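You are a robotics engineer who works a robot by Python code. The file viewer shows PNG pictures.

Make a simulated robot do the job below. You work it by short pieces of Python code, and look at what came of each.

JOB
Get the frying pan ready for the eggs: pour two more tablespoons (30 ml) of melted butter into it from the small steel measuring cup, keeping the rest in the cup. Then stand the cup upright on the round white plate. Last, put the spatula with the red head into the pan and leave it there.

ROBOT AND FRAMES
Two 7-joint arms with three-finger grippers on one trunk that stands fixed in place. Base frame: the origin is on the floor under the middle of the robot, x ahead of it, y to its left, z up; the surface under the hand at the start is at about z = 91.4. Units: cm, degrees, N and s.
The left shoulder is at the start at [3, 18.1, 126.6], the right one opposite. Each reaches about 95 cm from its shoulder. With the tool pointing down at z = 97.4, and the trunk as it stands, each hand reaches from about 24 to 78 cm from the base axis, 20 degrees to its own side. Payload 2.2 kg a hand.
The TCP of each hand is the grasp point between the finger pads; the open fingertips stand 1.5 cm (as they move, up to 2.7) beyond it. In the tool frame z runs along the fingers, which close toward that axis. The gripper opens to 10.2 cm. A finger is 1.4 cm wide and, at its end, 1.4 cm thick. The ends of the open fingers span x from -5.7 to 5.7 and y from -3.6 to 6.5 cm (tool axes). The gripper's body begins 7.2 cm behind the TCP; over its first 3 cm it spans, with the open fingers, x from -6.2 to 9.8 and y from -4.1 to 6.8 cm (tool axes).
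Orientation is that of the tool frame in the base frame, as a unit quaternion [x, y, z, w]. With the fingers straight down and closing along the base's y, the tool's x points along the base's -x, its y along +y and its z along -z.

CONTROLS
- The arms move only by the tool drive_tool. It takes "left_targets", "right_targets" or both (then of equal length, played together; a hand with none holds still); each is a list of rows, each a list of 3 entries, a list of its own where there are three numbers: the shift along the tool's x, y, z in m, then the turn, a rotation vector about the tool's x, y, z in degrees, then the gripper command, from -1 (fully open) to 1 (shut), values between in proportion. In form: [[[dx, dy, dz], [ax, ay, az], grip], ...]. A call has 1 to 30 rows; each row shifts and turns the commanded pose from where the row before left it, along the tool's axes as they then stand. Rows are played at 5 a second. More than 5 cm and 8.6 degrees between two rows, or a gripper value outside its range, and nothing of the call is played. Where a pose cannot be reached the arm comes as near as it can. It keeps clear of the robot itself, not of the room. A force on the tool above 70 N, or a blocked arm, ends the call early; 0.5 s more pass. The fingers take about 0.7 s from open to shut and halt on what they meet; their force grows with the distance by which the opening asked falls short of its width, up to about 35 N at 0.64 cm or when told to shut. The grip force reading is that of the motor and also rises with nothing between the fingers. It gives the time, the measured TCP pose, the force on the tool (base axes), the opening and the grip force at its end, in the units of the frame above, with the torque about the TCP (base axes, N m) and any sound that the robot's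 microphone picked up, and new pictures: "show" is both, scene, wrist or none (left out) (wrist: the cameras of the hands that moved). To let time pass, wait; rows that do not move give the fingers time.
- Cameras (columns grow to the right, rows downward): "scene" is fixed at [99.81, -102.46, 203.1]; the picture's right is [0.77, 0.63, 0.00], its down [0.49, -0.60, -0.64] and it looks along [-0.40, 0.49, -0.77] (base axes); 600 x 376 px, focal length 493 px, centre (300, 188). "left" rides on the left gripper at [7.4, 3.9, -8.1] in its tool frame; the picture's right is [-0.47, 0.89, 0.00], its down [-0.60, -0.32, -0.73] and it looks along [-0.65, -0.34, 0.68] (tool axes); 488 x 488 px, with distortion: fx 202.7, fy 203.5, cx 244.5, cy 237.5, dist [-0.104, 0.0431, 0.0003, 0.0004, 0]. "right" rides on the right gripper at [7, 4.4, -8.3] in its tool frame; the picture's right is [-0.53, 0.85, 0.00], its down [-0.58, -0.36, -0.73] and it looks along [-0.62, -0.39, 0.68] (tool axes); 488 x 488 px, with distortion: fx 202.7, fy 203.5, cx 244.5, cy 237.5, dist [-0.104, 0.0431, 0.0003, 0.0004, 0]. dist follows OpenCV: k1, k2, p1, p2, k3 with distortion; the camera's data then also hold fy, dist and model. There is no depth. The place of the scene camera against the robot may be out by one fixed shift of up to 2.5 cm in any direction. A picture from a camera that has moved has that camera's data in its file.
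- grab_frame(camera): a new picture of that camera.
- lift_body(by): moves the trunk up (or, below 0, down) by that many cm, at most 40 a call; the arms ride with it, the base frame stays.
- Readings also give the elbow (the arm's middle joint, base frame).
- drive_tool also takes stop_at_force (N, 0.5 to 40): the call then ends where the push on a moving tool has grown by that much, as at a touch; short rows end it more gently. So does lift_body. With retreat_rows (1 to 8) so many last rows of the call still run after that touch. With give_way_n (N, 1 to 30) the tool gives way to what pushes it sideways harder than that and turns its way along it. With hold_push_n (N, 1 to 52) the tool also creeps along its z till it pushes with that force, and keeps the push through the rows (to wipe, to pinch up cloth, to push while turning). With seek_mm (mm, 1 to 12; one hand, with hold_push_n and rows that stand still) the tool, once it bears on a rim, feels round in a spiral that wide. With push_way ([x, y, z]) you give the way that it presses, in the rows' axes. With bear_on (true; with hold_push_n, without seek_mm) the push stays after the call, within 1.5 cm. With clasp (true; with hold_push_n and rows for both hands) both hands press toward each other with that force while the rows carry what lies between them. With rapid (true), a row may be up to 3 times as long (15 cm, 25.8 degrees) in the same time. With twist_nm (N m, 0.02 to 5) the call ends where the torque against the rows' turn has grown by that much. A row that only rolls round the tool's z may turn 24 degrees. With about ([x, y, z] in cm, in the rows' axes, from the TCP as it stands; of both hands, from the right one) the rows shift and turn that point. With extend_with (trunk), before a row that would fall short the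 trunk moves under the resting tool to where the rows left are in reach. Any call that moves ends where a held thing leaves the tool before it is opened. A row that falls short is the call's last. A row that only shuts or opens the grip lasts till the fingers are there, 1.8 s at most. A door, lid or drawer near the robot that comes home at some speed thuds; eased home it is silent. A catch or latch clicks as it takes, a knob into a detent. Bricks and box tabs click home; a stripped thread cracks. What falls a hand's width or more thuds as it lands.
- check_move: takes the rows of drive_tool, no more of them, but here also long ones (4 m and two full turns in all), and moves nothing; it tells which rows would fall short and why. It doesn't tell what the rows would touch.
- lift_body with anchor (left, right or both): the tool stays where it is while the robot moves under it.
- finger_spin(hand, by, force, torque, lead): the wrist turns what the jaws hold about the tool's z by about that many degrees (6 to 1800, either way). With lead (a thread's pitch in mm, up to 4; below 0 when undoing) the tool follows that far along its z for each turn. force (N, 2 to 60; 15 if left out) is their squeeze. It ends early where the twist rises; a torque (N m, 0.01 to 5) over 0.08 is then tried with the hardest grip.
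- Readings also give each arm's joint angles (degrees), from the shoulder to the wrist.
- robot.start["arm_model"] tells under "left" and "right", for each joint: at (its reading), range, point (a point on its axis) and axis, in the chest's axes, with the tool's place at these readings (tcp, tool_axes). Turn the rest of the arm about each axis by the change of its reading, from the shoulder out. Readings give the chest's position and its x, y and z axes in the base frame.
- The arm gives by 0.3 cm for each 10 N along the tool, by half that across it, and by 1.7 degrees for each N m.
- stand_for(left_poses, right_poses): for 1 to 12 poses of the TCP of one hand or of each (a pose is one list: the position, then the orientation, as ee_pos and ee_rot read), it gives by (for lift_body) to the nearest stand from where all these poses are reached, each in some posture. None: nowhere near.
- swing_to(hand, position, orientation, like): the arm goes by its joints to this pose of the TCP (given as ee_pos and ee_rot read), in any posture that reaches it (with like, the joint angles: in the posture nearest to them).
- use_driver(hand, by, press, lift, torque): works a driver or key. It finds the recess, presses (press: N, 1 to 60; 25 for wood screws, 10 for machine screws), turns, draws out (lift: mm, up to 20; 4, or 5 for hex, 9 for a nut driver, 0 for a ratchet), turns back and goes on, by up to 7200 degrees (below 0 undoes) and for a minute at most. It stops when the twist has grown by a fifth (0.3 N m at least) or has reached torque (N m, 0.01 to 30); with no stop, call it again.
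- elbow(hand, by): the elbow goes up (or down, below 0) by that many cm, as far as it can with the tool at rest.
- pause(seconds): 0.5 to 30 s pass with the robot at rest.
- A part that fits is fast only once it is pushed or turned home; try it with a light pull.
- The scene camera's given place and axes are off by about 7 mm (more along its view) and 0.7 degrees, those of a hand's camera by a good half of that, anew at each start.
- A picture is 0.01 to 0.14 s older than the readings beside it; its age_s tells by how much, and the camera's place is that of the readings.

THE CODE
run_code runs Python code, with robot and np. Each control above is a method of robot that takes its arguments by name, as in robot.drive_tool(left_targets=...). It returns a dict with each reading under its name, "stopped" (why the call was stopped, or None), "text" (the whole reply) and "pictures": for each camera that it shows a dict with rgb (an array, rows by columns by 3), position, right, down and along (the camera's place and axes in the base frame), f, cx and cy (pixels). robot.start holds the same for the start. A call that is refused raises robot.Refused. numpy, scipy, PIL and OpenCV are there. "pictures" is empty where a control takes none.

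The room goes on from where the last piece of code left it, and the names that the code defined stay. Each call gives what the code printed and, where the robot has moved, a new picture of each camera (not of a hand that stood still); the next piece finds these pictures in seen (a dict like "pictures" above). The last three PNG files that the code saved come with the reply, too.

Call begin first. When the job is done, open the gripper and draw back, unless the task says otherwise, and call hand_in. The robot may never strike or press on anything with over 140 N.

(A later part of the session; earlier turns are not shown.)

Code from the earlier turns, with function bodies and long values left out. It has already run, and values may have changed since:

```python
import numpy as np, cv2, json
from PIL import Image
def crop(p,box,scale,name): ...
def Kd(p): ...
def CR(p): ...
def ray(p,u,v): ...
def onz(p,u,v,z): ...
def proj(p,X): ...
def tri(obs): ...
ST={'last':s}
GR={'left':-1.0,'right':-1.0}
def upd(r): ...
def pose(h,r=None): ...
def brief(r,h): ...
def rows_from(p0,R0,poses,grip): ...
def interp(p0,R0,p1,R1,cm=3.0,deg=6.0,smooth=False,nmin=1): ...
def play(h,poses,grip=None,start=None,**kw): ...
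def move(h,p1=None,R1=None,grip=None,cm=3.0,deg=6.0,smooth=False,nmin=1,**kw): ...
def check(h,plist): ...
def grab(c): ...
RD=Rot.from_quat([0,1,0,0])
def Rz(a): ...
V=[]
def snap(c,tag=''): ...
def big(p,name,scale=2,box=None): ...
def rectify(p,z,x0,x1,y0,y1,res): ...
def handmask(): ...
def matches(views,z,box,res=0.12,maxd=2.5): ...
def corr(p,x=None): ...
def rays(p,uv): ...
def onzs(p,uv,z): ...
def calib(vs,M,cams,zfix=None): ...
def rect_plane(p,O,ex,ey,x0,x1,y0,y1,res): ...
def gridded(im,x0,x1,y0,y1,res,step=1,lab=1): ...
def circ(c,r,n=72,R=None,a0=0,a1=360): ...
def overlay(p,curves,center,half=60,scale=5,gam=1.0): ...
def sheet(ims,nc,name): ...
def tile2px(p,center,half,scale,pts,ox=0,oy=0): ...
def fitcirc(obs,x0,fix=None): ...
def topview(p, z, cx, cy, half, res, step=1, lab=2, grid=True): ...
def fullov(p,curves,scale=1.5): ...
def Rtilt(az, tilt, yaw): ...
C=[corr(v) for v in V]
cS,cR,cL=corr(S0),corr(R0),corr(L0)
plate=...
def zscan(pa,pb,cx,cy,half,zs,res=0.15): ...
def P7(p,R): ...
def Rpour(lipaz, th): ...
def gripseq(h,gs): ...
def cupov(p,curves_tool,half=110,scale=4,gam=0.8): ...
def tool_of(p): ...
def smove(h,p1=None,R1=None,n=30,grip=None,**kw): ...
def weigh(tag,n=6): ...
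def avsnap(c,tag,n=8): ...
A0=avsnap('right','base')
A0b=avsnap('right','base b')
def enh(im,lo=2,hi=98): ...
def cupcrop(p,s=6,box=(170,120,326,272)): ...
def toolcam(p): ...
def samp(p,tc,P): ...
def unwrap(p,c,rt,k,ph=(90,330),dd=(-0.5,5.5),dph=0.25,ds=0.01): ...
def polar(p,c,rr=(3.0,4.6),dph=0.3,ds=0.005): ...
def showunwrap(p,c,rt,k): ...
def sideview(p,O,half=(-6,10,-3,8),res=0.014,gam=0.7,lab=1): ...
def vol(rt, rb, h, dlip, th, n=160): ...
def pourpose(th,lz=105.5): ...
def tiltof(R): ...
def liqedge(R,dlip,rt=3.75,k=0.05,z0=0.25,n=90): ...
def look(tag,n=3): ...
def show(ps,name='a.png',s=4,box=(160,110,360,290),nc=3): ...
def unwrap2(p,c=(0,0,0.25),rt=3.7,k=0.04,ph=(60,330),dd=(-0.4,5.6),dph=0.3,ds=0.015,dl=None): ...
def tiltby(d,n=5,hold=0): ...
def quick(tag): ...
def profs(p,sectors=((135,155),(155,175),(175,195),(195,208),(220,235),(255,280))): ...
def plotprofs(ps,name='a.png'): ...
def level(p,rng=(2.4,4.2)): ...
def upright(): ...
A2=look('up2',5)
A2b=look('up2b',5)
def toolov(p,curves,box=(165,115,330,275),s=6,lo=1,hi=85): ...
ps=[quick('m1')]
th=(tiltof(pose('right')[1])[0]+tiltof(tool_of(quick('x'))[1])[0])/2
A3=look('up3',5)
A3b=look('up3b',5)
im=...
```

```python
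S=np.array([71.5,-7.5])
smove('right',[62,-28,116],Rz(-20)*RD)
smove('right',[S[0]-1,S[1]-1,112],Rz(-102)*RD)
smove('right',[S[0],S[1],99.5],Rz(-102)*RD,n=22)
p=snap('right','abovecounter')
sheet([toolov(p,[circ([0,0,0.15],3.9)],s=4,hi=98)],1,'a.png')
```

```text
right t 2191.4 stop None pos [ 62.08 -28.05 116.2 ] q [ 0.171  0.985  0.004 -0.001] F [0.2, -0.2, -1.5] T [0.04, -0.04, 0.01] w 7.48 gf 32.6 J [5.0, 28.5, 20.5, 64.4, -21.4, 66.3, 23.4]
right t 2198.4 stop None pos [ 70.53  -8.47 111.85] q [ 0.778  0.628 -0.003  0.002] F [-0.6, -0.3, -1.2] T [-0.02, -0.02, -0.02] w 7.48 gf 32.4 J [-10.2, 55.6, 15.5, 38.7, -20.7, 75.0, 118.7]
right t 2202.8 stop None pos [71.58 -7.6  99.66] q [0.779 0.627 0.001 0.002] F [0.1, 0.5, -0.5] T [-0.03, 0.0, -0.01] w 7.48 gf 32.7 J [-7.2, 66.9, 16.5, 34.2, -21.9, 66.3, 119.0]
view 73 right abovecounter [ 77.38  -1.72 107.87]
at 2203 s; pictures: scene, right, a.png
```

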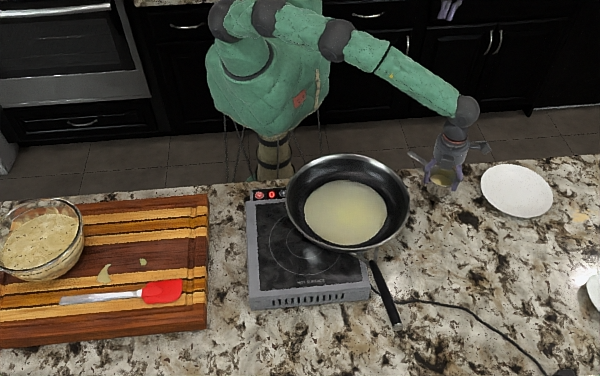

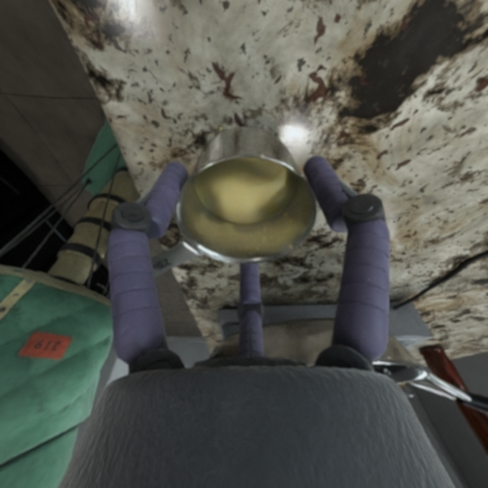

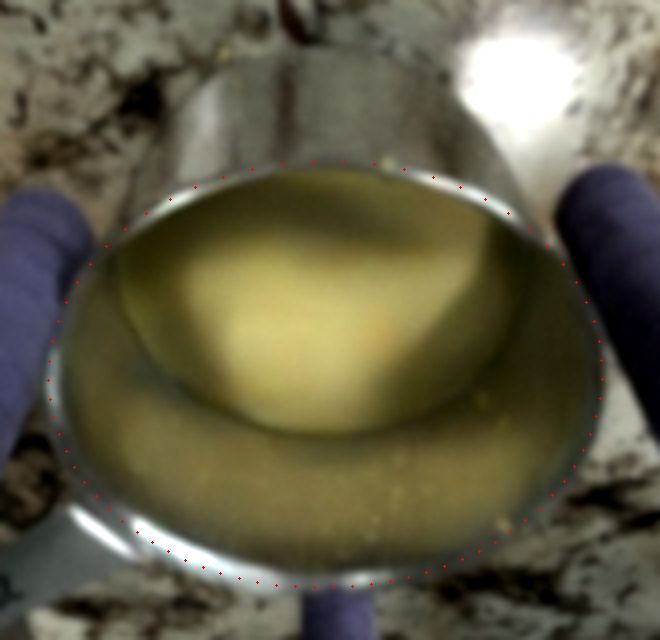

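```python
move('right',[S[0],S[1],97.8],Rz(-102)*RD,cm=0.25,stop_at_force=3)
r=move('right',[S[0],S[1],96.2],Rz(-102)*RD,cm=0.07,stop_at_force=2.5)
r=upd(robot.pause(seconds=2)); print(r['right_mean force'],r['right_ee_pos'],r['right_torque'])
```

```text
right t 2205.3 stop None pos [71.5  -7.57 97.73] q [ 0.775  0.632 -0.001 -0.003] F [-0.4, 0.8, -1.0] T [0.0, -0.01, 0.02] w 7.48 gf 33.0 J [-6.7, 68.7, 16.4, 33.5, -21.6, 65.5, 118.2]
right t 2209.7 stop stopped in row 20 (right hand): the force on the tool changed by as much as was asked; the commanded pose now lies on the row's line, as far along as the tool got pos [71.46 -7.51 96.79] q [ 0.778  0.628 -0.001  0.   ] F [0.2, 0.3, -0.7] T [-0.01, 0.01, 0.01] w 7.48 gf 32.9 J [-6.5, 69.4, 16.7, 33.3, -22.3, 64.5, 119.1]
[0.1, -0.07, -0.86] [71.46, -7.52, 96.79] [0.0, 0.01, 0.03]
at 2212 s; pictures: scene, right
```

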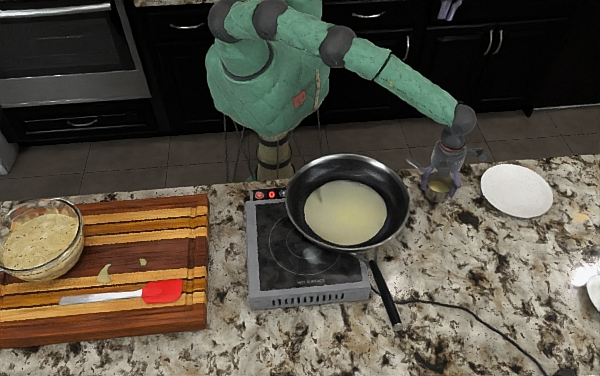

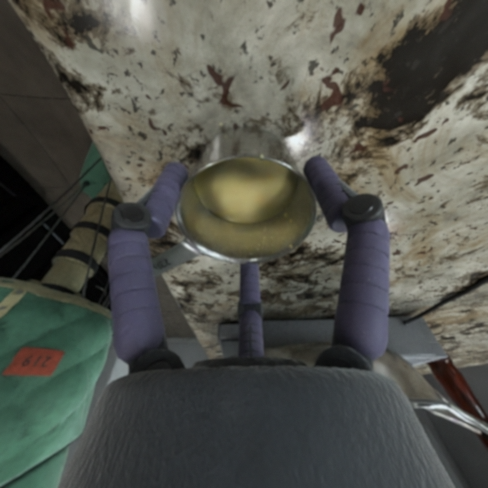

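```python
def nudge(h,dv,n=3,**kw):
    p,R=pose(h); d=R.inv().apply(np.array(dv,float))/100/n
    r=upd(robot.drive_tool(**{h+'_targets':[[[float(x) for x in d],[0,0,0],GR[h]]]*n},**kw)); return r
for k in range(3):
    nudge('right',[0,0,-0.05]); r=upd(robot.pause(seconds=2)); print(r['right_mean force'],r['right_ee_pos'])
    if r['right_mean force'][2]>-0.2: break
gripseq('right',[-0.5,-0.5,-0.58,-0.58,-0.66,-0.66,-0.8,-0.8,-0.95,-0.95])
p=snap('right','released'); ims=[toolov(p,[circ([0,0,0.15],3.9)],s=4,hi=98)]
P0,_=pose('right')
move('right',P0+[0,0,5],Rz(-102)*RD,cm=0.4,stop_at_force=3)
p=snap('right','up5'); iA=len(V)-1
smove('right',P0+[-1,0,12],Rz(-102)*RD,n=12)
p=snap('right','up12')
ims.append(cv2.resize(V[iA]['rgb'],(660,640))); sheet(ims,2,'a.png')
```

```text
[-0.48, 0.15, 2.04] [71.5, -7.52, 96.79]
right t 2217.7 stop None pos [71.63 -7.56 96.66] q [ 0.779  0.627 -0.001  0.002] F [0.0, 0.2, 0.9] T [0.04, 0.0, 0.0] w 9.75 gf 0.1 J [-6.4, 69.8, 16.4, 32.9, -22.2, 64.7, 119.0]
view 74 right released [ 77.36  -1.75 105.  ]
right t 2221.4 stop None pos [ 71.38  -7.49 101.74] q [0.777 0.63  0.004 0.001] F [-0.1, 0.3, 0.0] T [0.02, -0.03, -0.01] w 9.75 gf 0.1 J [-7.8, 64.1, 16.9, 35.9, -21.6, 66.7, 118.7]
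view 75 right up5 [ 77.11  -1.67 110.02]
right t 2224.7 stop None pos [ 70.8   -7.61 108.49] q [ 0.776  0.631 -0.002 -0.003] F [-0.5, 0.0, -0.3] T [0.01, 0.0, 0.0] w 9.75 gf 0.0 J [-9.7, 58.6, 15.7, 38.1, -20.5, 72.3, 118.7]
view 76 right up12 [ 76.54  -1.81 116.86]
at 2225 s; pictures: scene, right, a.png
```

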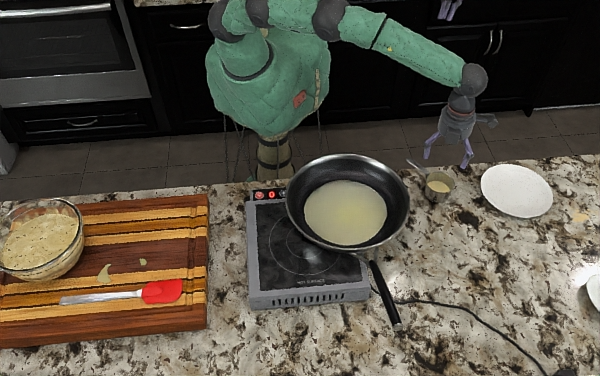

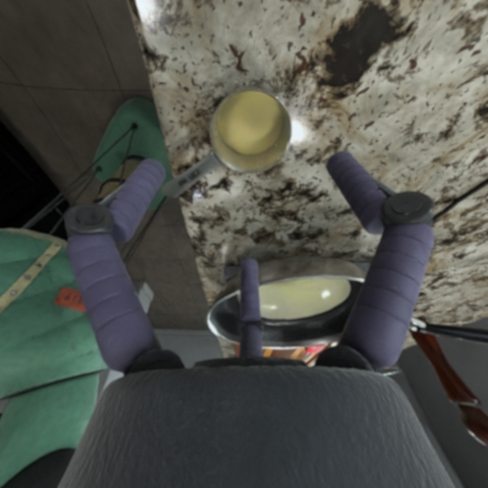

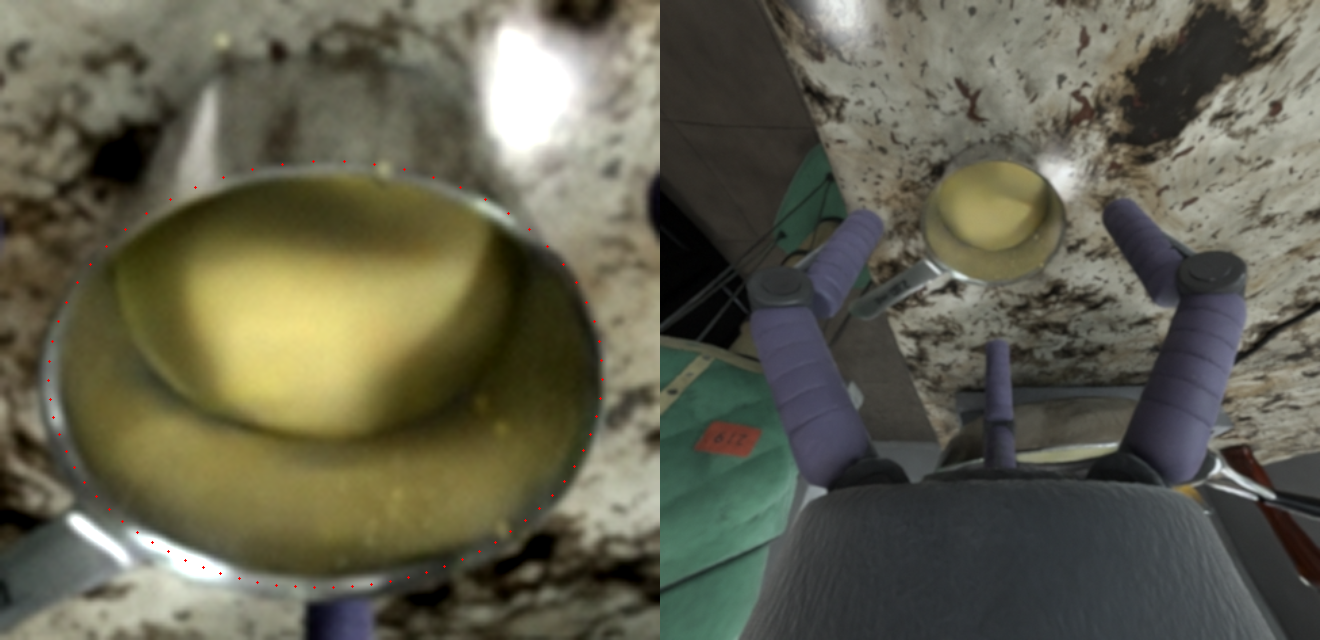

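```python
smove('right',[66,-12,114],Rz(-130)*RD,n=14); p=snap('right','h'); iR=len(V)-1
smove('right',[50,-40,126],Rz(-60)*RD,n=22)
AZ=-12; AL=32
RH=Rtilt(AZ,AL,AZ)
smove('left',[58,2,118],RH,n=22,grip=0.0); p=snap('left','h1'); iL=len(V)-1
smove('left',[60,-5,108],RH,n=16); p=snap('left','h2'); iL2=len(V)-1
zr=96.7
sheet([topview(corr(V[i]),zr,67,-6.5,10,0.032) for i in (76,iR,iL,iL2)],2,'a.png')
```

```text
right t 2228.5 stop None pos [ 66.   -12.14 113.98] q [0.907 0.422 0.001 0.   ] F [0.1, 0.3, 0.9] T [0.01, 0.01, -0.06] w 9.75 gf 0.1 J [-8.4, 39.2, 23.9, 52.0, -21.3, 69.0, 147.0]
view 77 right h [ 73.81  -9.63 122.35]
right t 2234.7 stop None pos [ 50.13 -40.07 126.05] q [ 0.498  0.867  0.001 -0.001] F [-0.4, -0.1, 0.2] T [-0.01, 0.01, -0.02] w 9.75 gf 0.0 J [15.4, 6.3, 21.0, 76.4, -20.2, 71.9, 50.1]
left t 2239.4 stop None pos [ 58.06   1.95 118.03] q [ 0.102  0.956 -0.03   0.273] F [-0.3, -0.3, 0.4] T [0.02, 0.01, 0.0] w 4.93 gf 0.1 J [-21.2, 15.4, 26.4, 97.0, -56.7, 25.4, 52.4]
view 78 left h1 [ 48.43   7.93 120.94]
left t 2244.3 stop None pos [ 60.01  -4.96 107.97] q [ 0.102  0.955 -0.026  0.276] F [0.2, -0.1, -0.8] T [0.0, -0.01, -0.03] w 4.93 gf 0.0 J [-23.7, 26.1, 39.3, 81.5, -73.3, 23.6, 72.6]
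view 79 left h2 [ 50.49   1.07 110.85]
at 2245 s; pictures: scene, right, left, a.png
```

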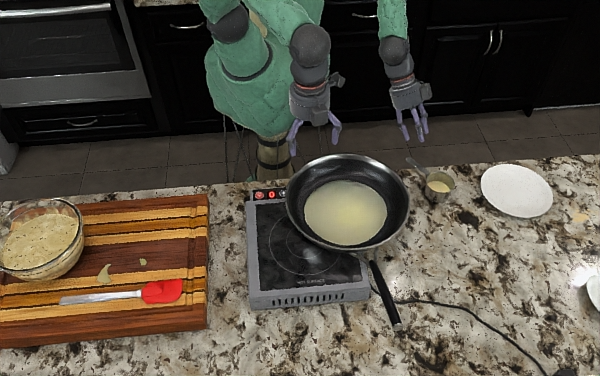

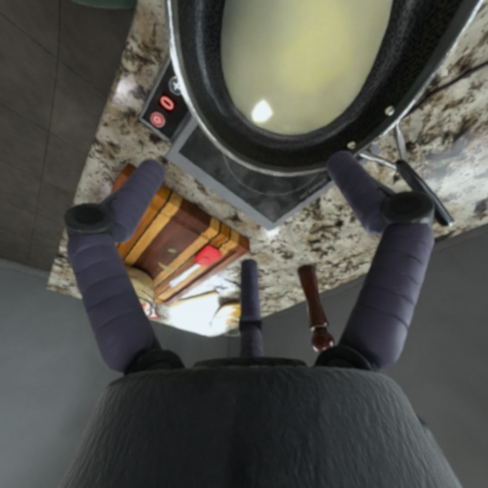

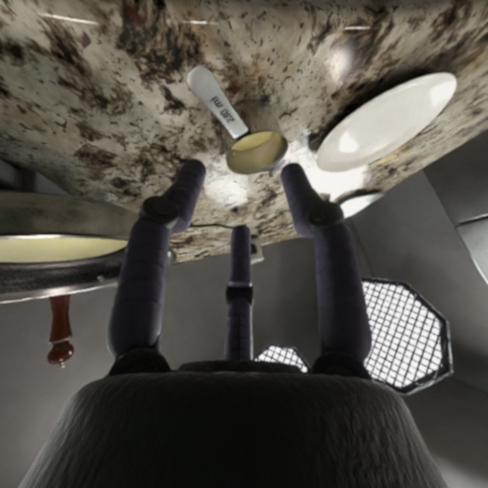

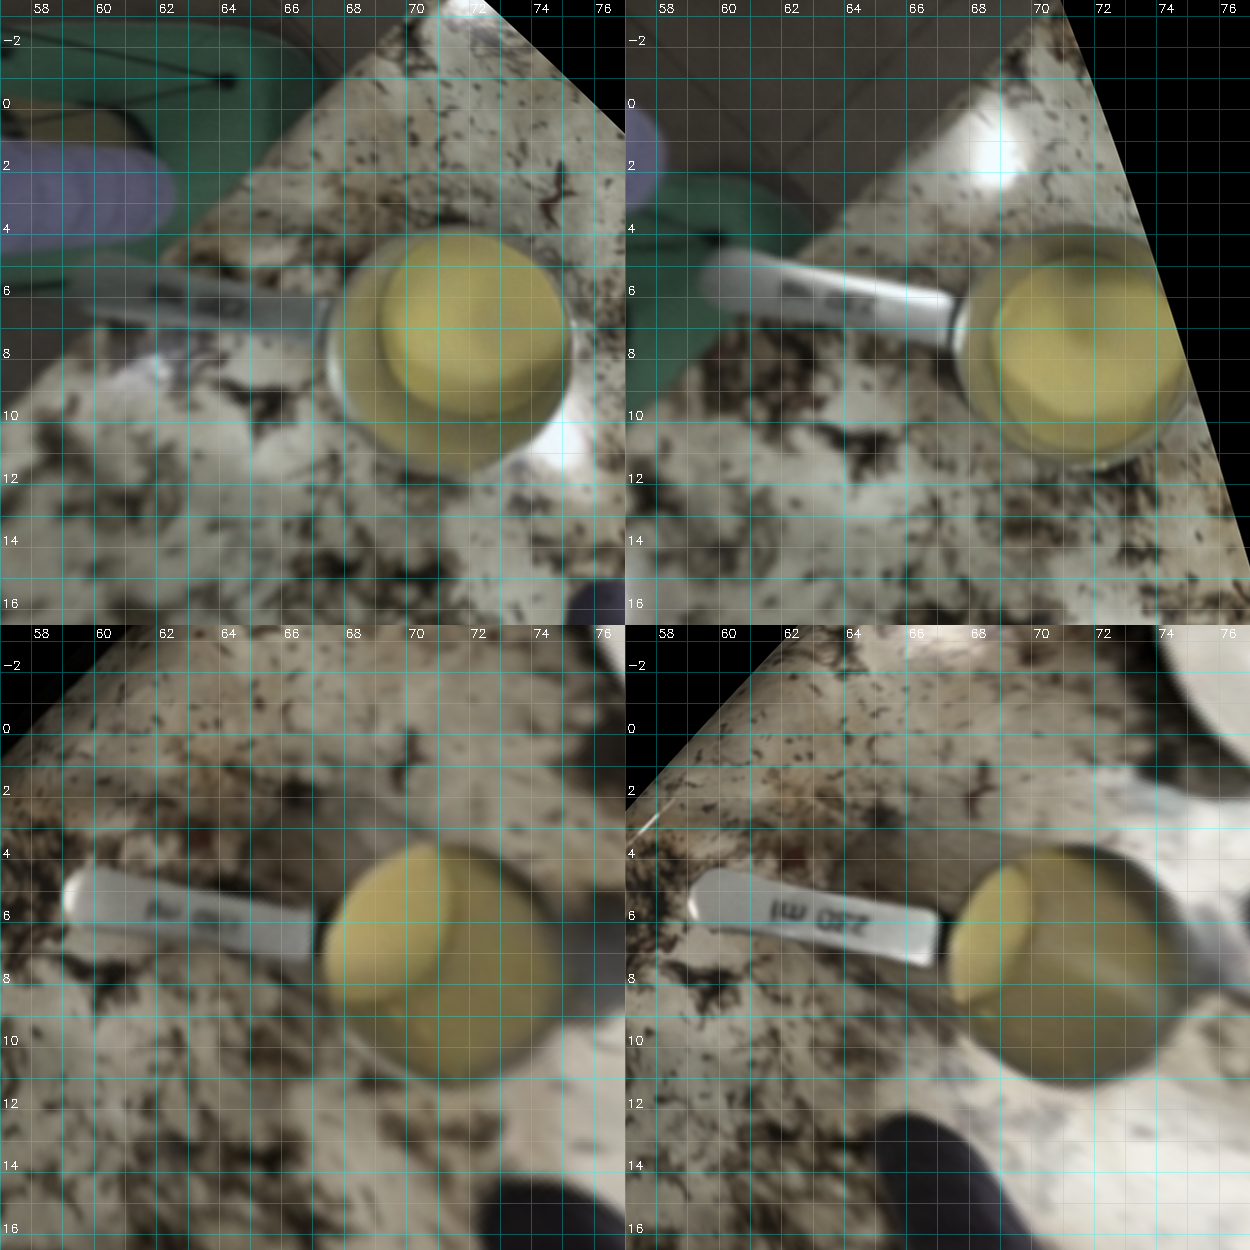

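```python
AZ=-11; RH=Rtilt(AZ,AL,AZ); dH=np.array([np.cos(np.radians(AZ)),np.sin(np.radians(AZ)),0]); nH=np.array([-dH[1],dH[0],0])
cupC=np.array([71.42,-7.55,96.5])
G=cupC-8.4*dH-0.65*nH+[0,0,0.5]; zt=RH.apply([0,0,1]); print(G)
smove('left',G-6*zt,RH,n=16,grip=0.1)
p=snap('left','pg'); cp=corr(p)
def hcurves(c): return [circ(c,3.9),np.array([c-dH*u+nH*s for s in (-0.88,0.88) for u in np.arange(4.2,12,0.3)])]
def handleview(p,c,z):
    b=(-14,5,-6,6,0.02); return gridded(rect_plane(corr(p),np.array([c[0],c[1],z]),dH,-nH,*b),*b)
sheet([overlay(cp,hcurves(cupC),cupC-6*dH,100,4.75)[:600],handleview(p,cupC,96.5)],1,'a.png')
```

```text
[63.05 -6.59 97.  ]
left t 2248.7 stop None pos [ 59.89  -5.9  102.13] q [ 0.094  0.957 -0.025  0.275] F [0.0, 0.4, 0.3] T [-0.03, 0.01, 0.01] w 4.42 gf 0.0 J [-22.9, 30.6, 45.3, 75.7, -84.6, 22.8, 84.9]
view 80 left pg [ 50.23  -0.11 105.1 ]
at 2249 s; pictures: scene, left, a.png
```

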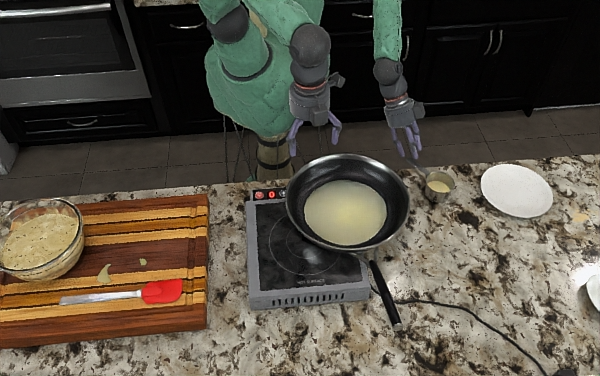

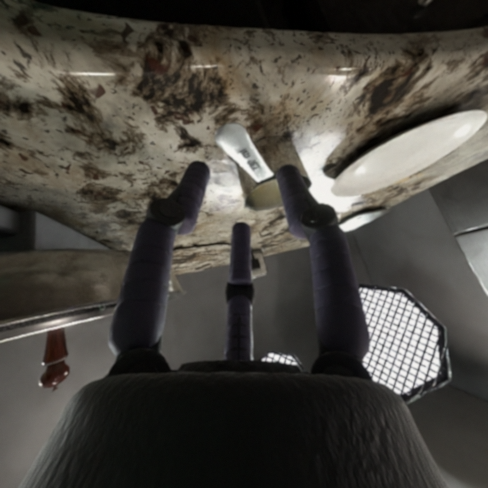

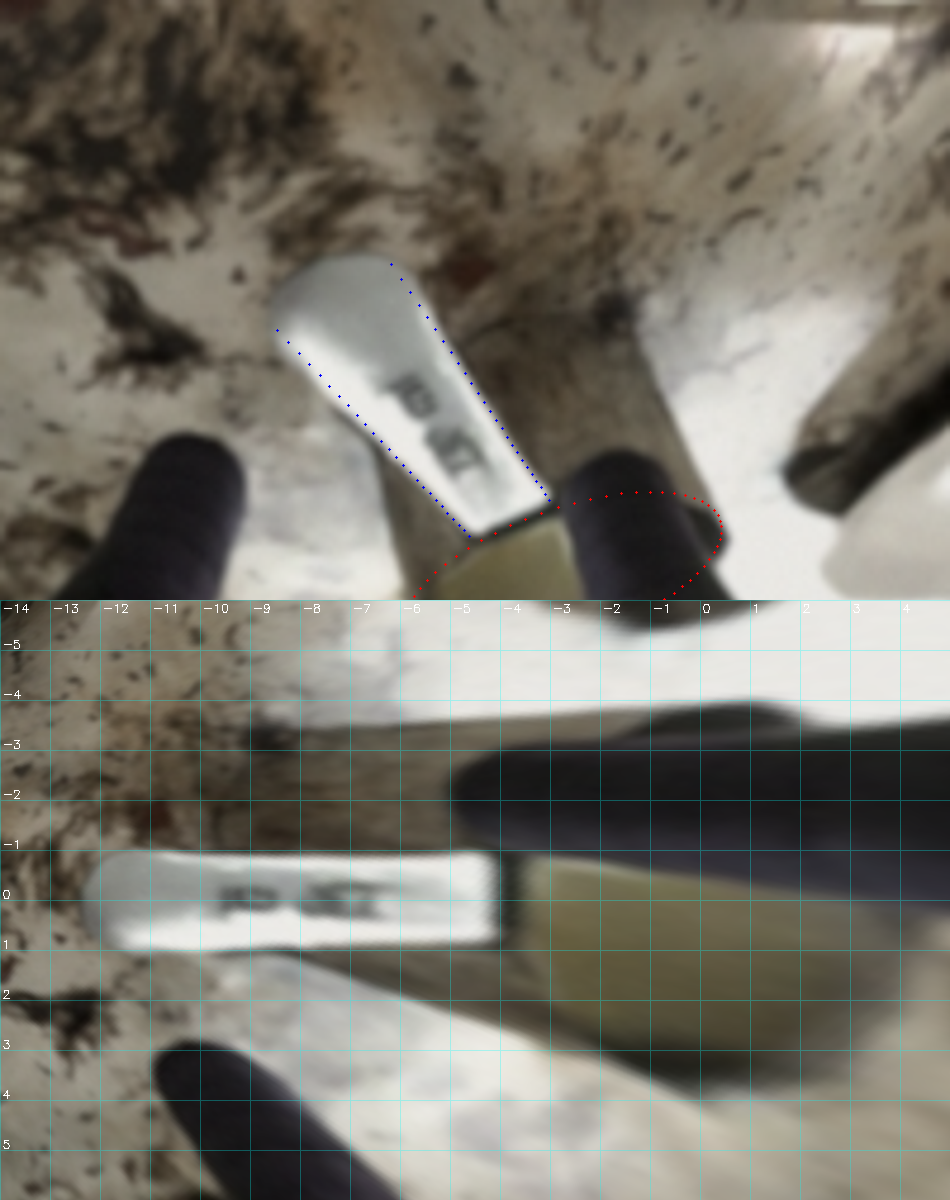

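```python
move('left',G-2.8*zt,RH,cm=0.3,stop_at_force=2.5)
p1=snap('left','pg2')
sheet([overlay(corr(p1),hcurves(cupC),cupC-7*dH,110,4,gam=0.7)],1,'a.png')
tp,tR=tool_of(p1); print('offset from line',(tp-cupC)@nH,(pose('left')[0]-cupC)@nH)
```

```text
left t 2251.9 stop None pos [61.67 -6.37 99.37] q [ 0.091  0.957 -0.03   0.273] F [-0.5, 0.4, -0.4] T [0.01, -0.02, 0.01] w 4.42 gf 0.0 J [-21.3, 35.9, 45.4, 70.4, -85.6, 21.5, 84.9]
view 81 left pg2 [ 52.03  -0.45 102.13]
offset from line -0.6849495814754024 -0.6748027249690532
at 2253 s; pictures: scene, left, a.png
```

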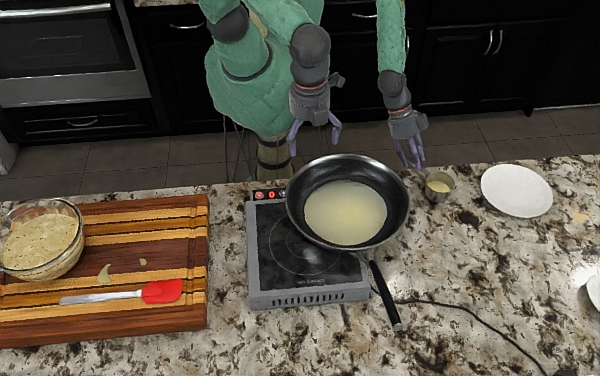

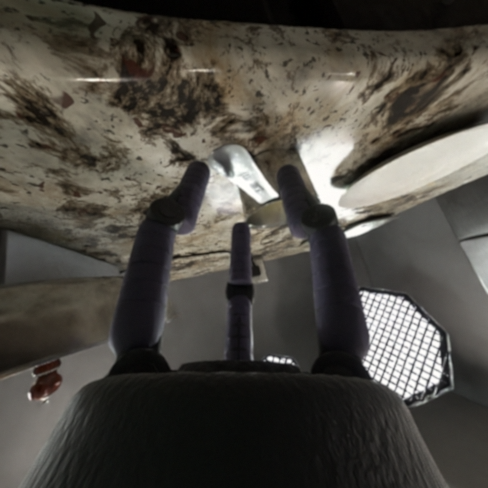

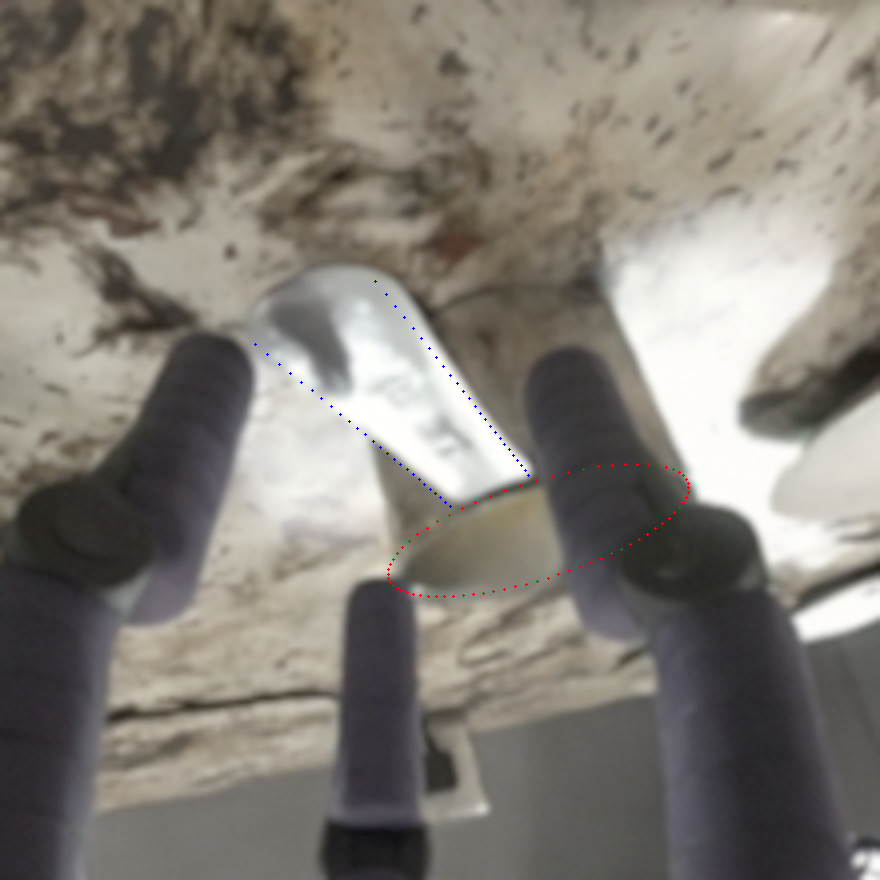

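```python
move('left',G+0.1*nH,RH,cm=0.25,stop_at_force=2.5)
p1=snap('left','pg3')
sheet([overlay(corr(p1),hcurves(cupC),cupC-7*dH,110,4,gam=0.7)],1,'a.png')
tp,tR=tool_of(p1); print('offset from line',(tp-cupC)@nH,(pose('left')[0]-cupC)@nH,(tp-cupC)@dH,tp[2])
big(snap('scene'),'b.png',8,(380,110,490,220))
```

```text
left t 2255.1 stop None pos [63.02 -6.54 96.9 ] q [ 0.089  0.957 -0.025  0.274] F [0.2, 0.6, 0.0] T [0.01, -0.03, 0.02] w 4.42 gf 0.1 J [-20.3, 40.4, 45.5, 65.8, -86.7, 21.6, 85.2]
view 82 left pg3 [53.24 -0.74 99.68]
offset from line -0.6551137601829836 -0.6094440159270705 -8.529937867051423 96.79834025541301
view 83 scene  [  99.81 -102.46  203.1 ]
at 2256 s; pictures: scene, left, a.png, b.png
```

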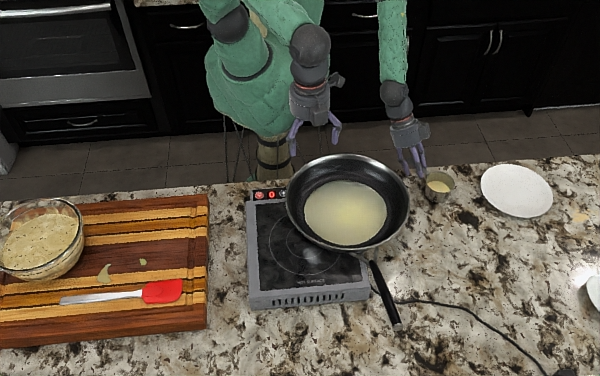

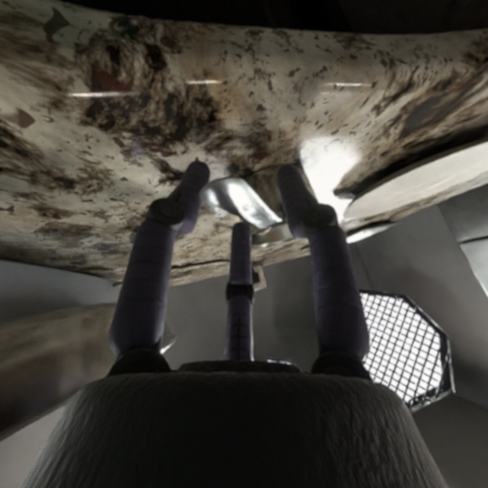

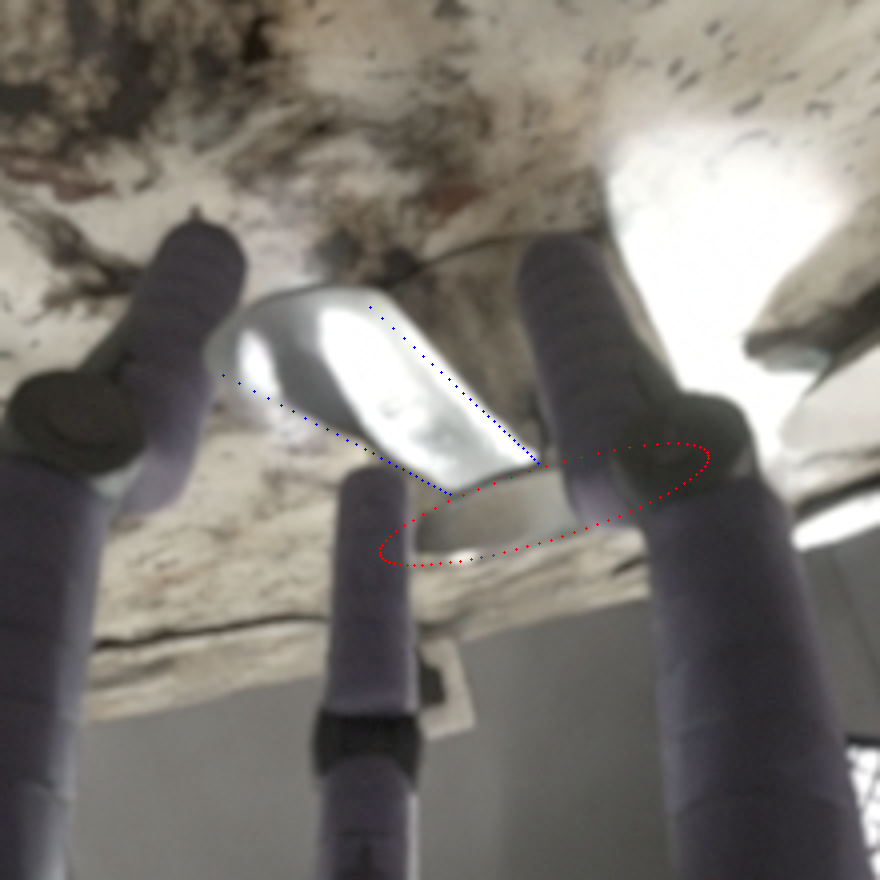

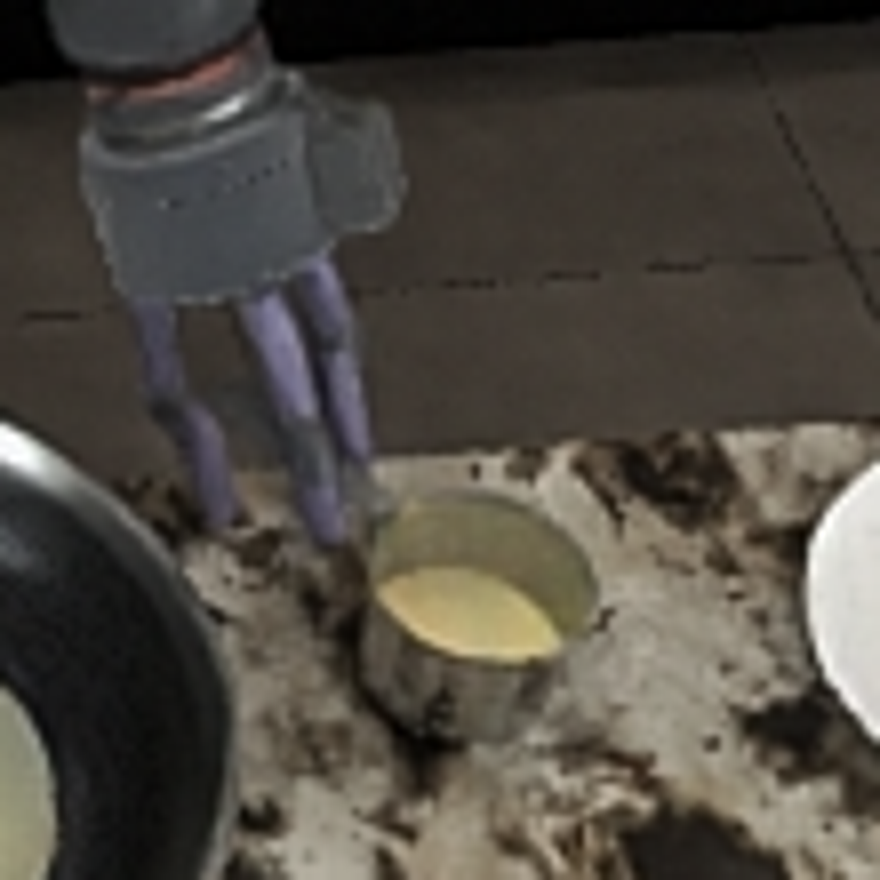

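```python
nudge('left',0.15*nH+0.25*dH+np.array([0,0,0.1]),n=4)
gripseq('left',[0.2,0.2,0.28,0.28,0.28])
ims=[]
for g in (0.36,0.44,0.52,0.60,0.68):
    r=gripseq('left',[g,g,g]); p1=snap('left','cl'); ims.append(overlay(corr(p1),hcurves(cupC),cupC-7*dH,100,2.5,gam=0.7)); print('  F',ST['last']['left_mean force'])
    if r['left_grip_force']>30: break
sheet(ims,3,'a.png')
```

```text
left t 2258.8 stop None pos [63.31 -6.44 97.02] q [ 0.089  0.958 -0.024  0.273] F [-0.3, -0.4, 0.1] T [0.02, -0.03, 0.0] w 3.49 gf 0.0 J [-20.1, 41.0, 44.3, 66.0, -85.6, 21.6, 83.9]
left t 2259.8 stop None pos [63.31 -6.39 97.05] q [ 0.09   0.958 -0.024  0.272] F [-0.2, 0.4, 0.8] T [0.03, -0.01, -0.04] w 3.09 gf 0.0 J [-20.1, 41.1, 44.1, 66.2, -85.3, 21.7, 83.6]
view 84 left cl [53.52 -0.64 99.91]
  F [0.07, -0.03, 0.04]
left t 2261.6 stop None pos [63.34 -6.46 97.06] q [ 0.09   0.957 -0.026  0.274] F [0.7, 0.7, 0.8] T [0.0, 0.0, 0.05] w 2.67 gf 0.3 J [-20.1, 41.0, 44.4, 65.9, -85.7, 21.5, 83.9]
view 85 left cl [53.47 -0.55 99.88]
  F [-0.14, 0.22, -0.13]
left t 2263.8 stop None pos [63.14 -6.55 96.96] q [ 0.09   0.957 -0.025  0.273] F [-0.2, -0.6, -0.4] T [-0.01, -0.03, 0.01] w 2.56 gf 16.5 J [-20.2, 40.9, 44.6, 65.9, -85.8, 21.6, 84.0]
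view 86 left cl [53.46 -0.56 99.83]
  F [-0.23, -0.05, 0.27]
left t 2265.6 stop None pos [63.16 -6.48 96.99] q [ 0.091  0.957 -0.024  0.274] F [-0.6, -0.5, -0.1] T [0.01, 0.03, -0.06] w 2.51 gf 33.5 J [-20.1, 40.8, 44.6, 65.9, -85.8, 21.6, 83.9]
view 87 left cl [53.48 -0.52 99.91]
  F [-0.09, -0.13, -0.21]
at 2266 s; pictures: scene, left, a.png
```

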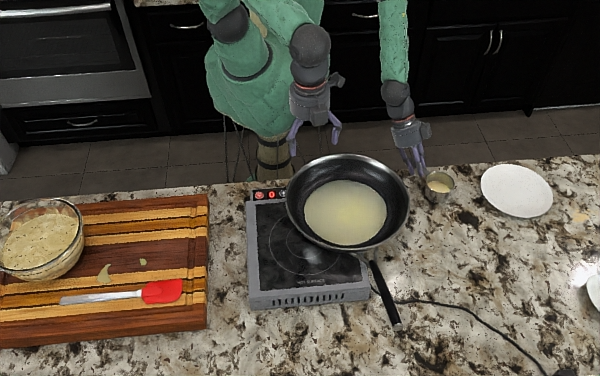

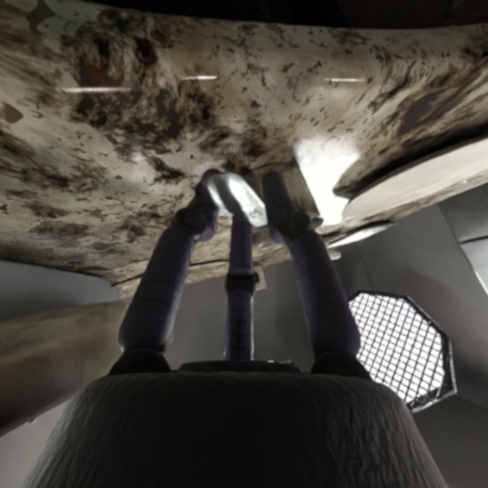

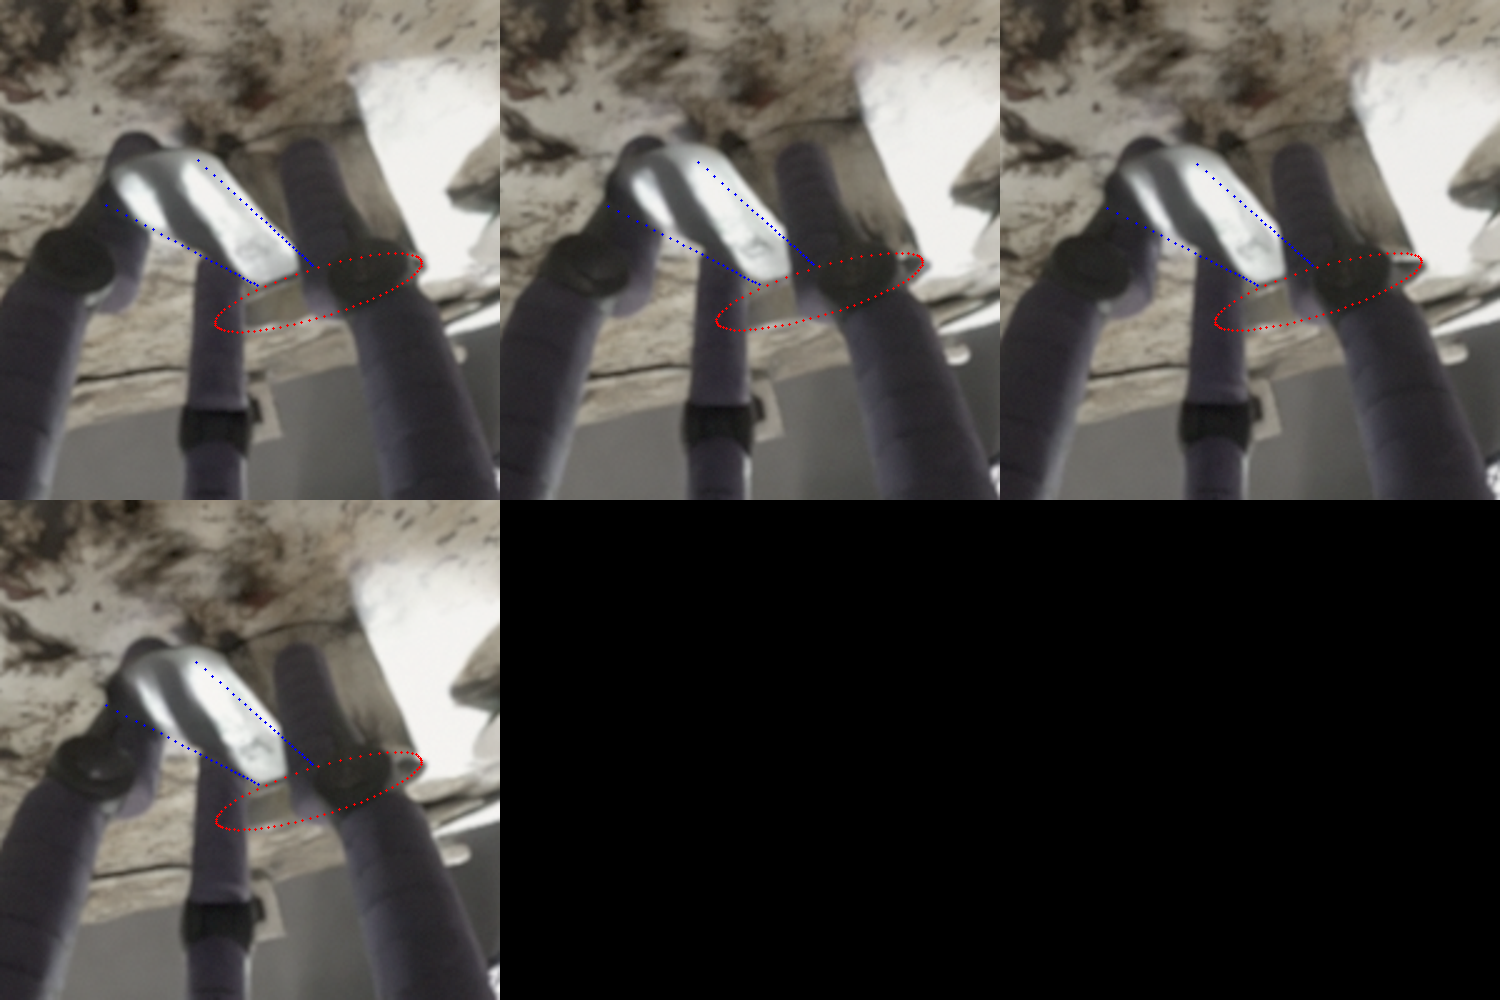

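```python
pg=V[-1]; tp,tR=tool_of(pg); cupT=tR.inv().apply(cupC+0.08*nH-tp); RcT=tR.inv()
def cupcurves_now(p):
    tp,tR=tool_of(p); c=tp+tR.apply(cupT); Rc=tR*RcT
    return c,[circ(c,3.9,R=Rc),circ(c+Rc.apply([0,0,-5.05]),3.6,R=Rc)]
def lv(p):
    c,cv=cupcurves_now(p); return overlay(corr(p),cv,c-6*dH-[0,0,1],75,4,gam=0.7)
nudge('left',[0,0,0.8],n=6)
pa=snap('left','l1'); r=upd(robot.pause(seconds=6)); print(r['left_mean force'],r['left_torque'],r['left_grip_width'],r['left_ee_pos']); pb=snap('left','l2')
sheet([lv(pg),lv(pa),lv(pb)],3,'a.png')
big(snap('scene'),'b.png',8,(380,110,490,220))
```

```text
view 88 left l1 [ 53.63  -0.65 100.65]
[0.0, 0.05, -1.21] [0.02, 0.12, -0.01] 2.47 [63.32, -6.35, 97.67]
view 89 left l2 [ 53.62  -0.6  100.64]
view 90 scene  [  99.81 -102.46  203.1 ]
at 2276 s; pictures: scene, left, a.png, b.png
```

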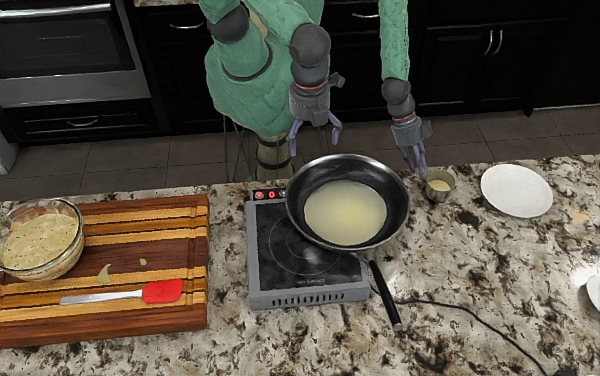

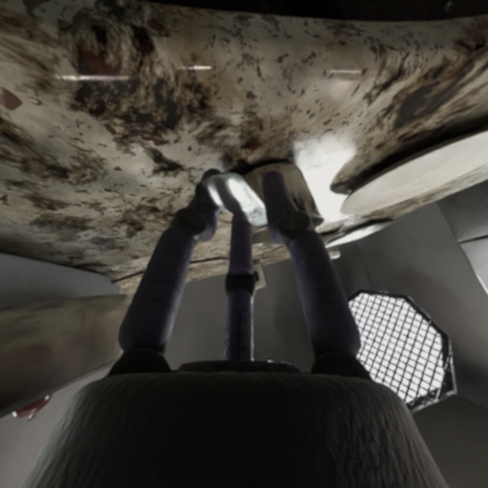

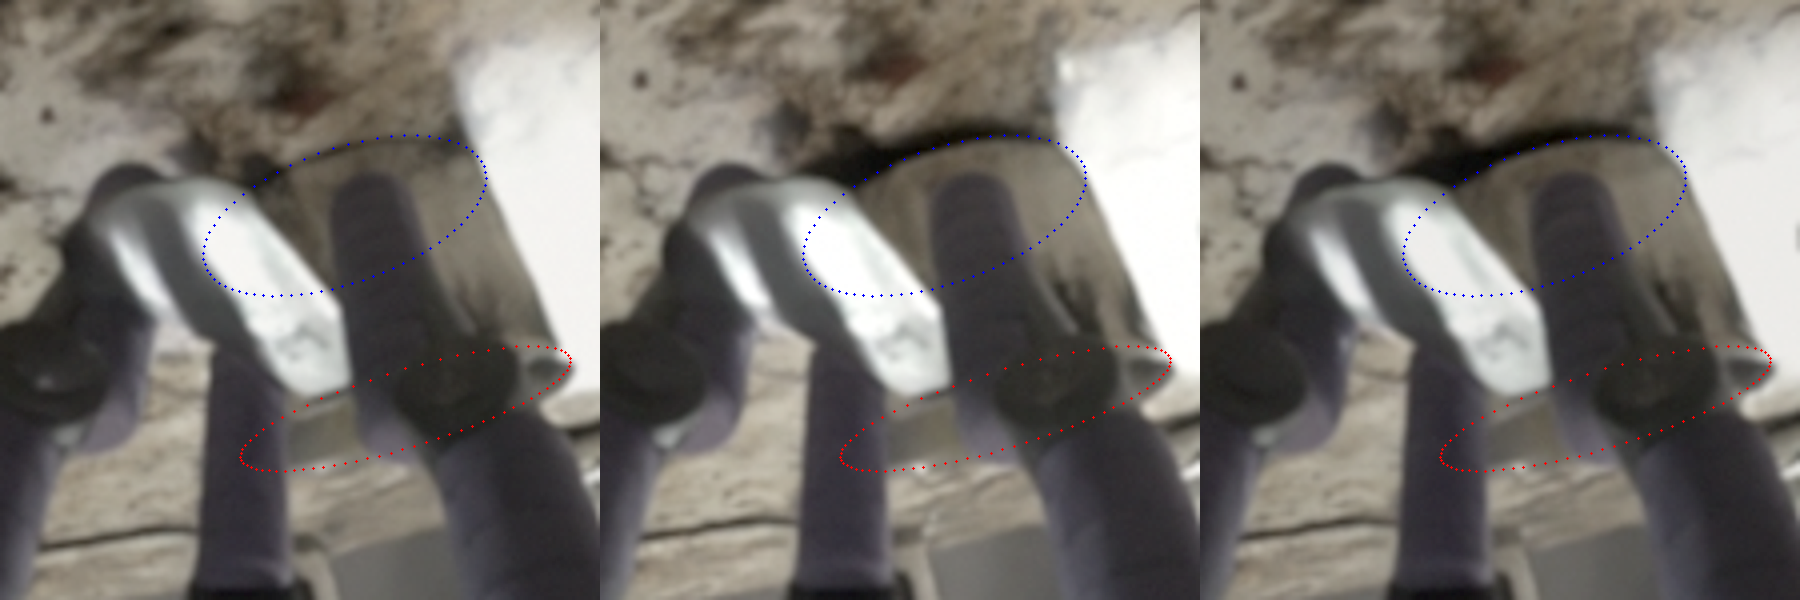

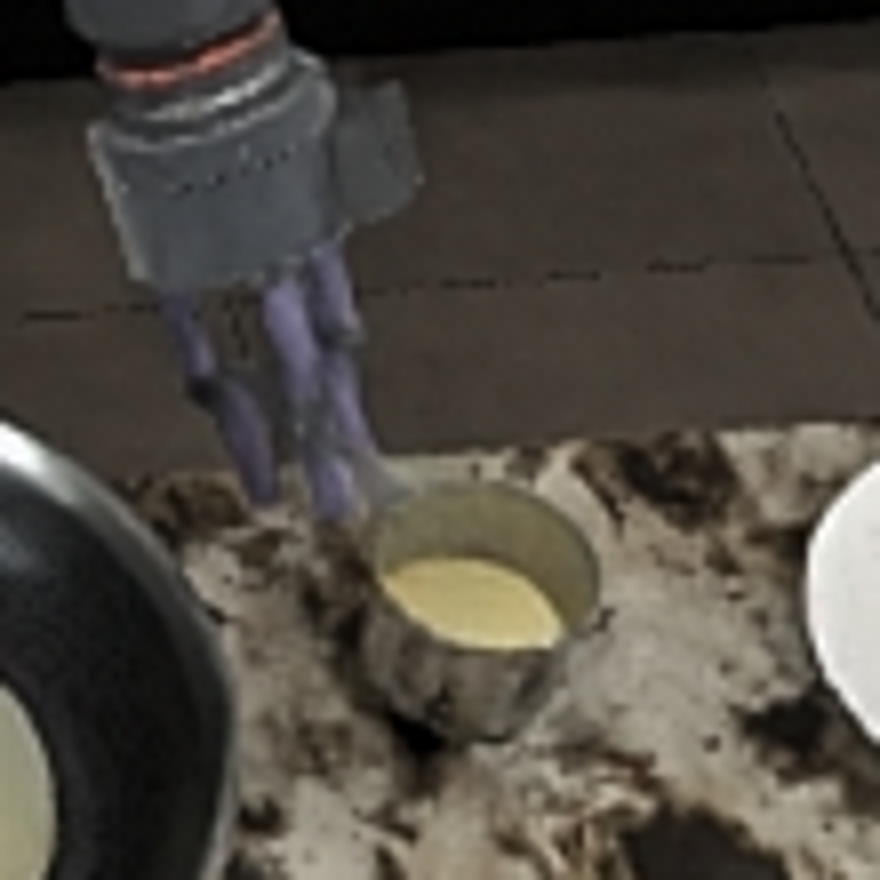

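```python
Rc=Rtilt(AZ,AL,AZ); off=Rc.apply(cupT); print(off)
Tp=np.array([88.9,6.6,0])-off*[1,1,0]
check('left',[([63.3,-6.4,101.5],Rc),(Tp+[0,0,101.5],Rc),(Tp+[0,0,97],Rc)])
smove('left',[63.3,-6.4,101.7],Rc,n=14)
smove('left',Tp+[0,0,101.5],Rc,n=30)
pc=snap('left','overplate'); c,cv=cupcurves_now(pc); print(c)
sheet([lv(pb),lv(pc),overlay(corr(pc),[circ(plate[:3],plate[3])]+cv,c,100,3,gam=0.8)],3,'a.png')
big(snap('scene'),'b.png',7,(440,110,570,230))
```

```text
[ 8.28 -1.16 -0.51]
every row is in reach
left t 2278.5 stop None pos [ 63.23  -6.54 101.81] q [ 0.089  0.957 -0.027  0.274] F [-0.2, 0.4, -0.6] T [-0.01, 0.07, 0.01] w 2.47 gf 33.5 J [-21.8, 37.3, 39.7, 71.6, -78.1, 22.5, 77.3]
left t 2284.8 stop None pos [ 80.65   7.79 101.6 ] q [ 0.095  0.956 -0.027  0.276] F [-0.1, -0.2, -0.6] T [0.02, 0.07, -0.01] w 2.47 gf 33.5 J [-4.9, 65.1, 4.9, 57.6, -34.3, 24.6, 15.9]
view 91 left overplate [ 70.98  13.78 104.35]
[ 88.88   6.65 101.03]
view 92 scene  [  99.81 -102.46  203.1 ]
at 2286 s; pictures: scene, left, a.png, b.png
```

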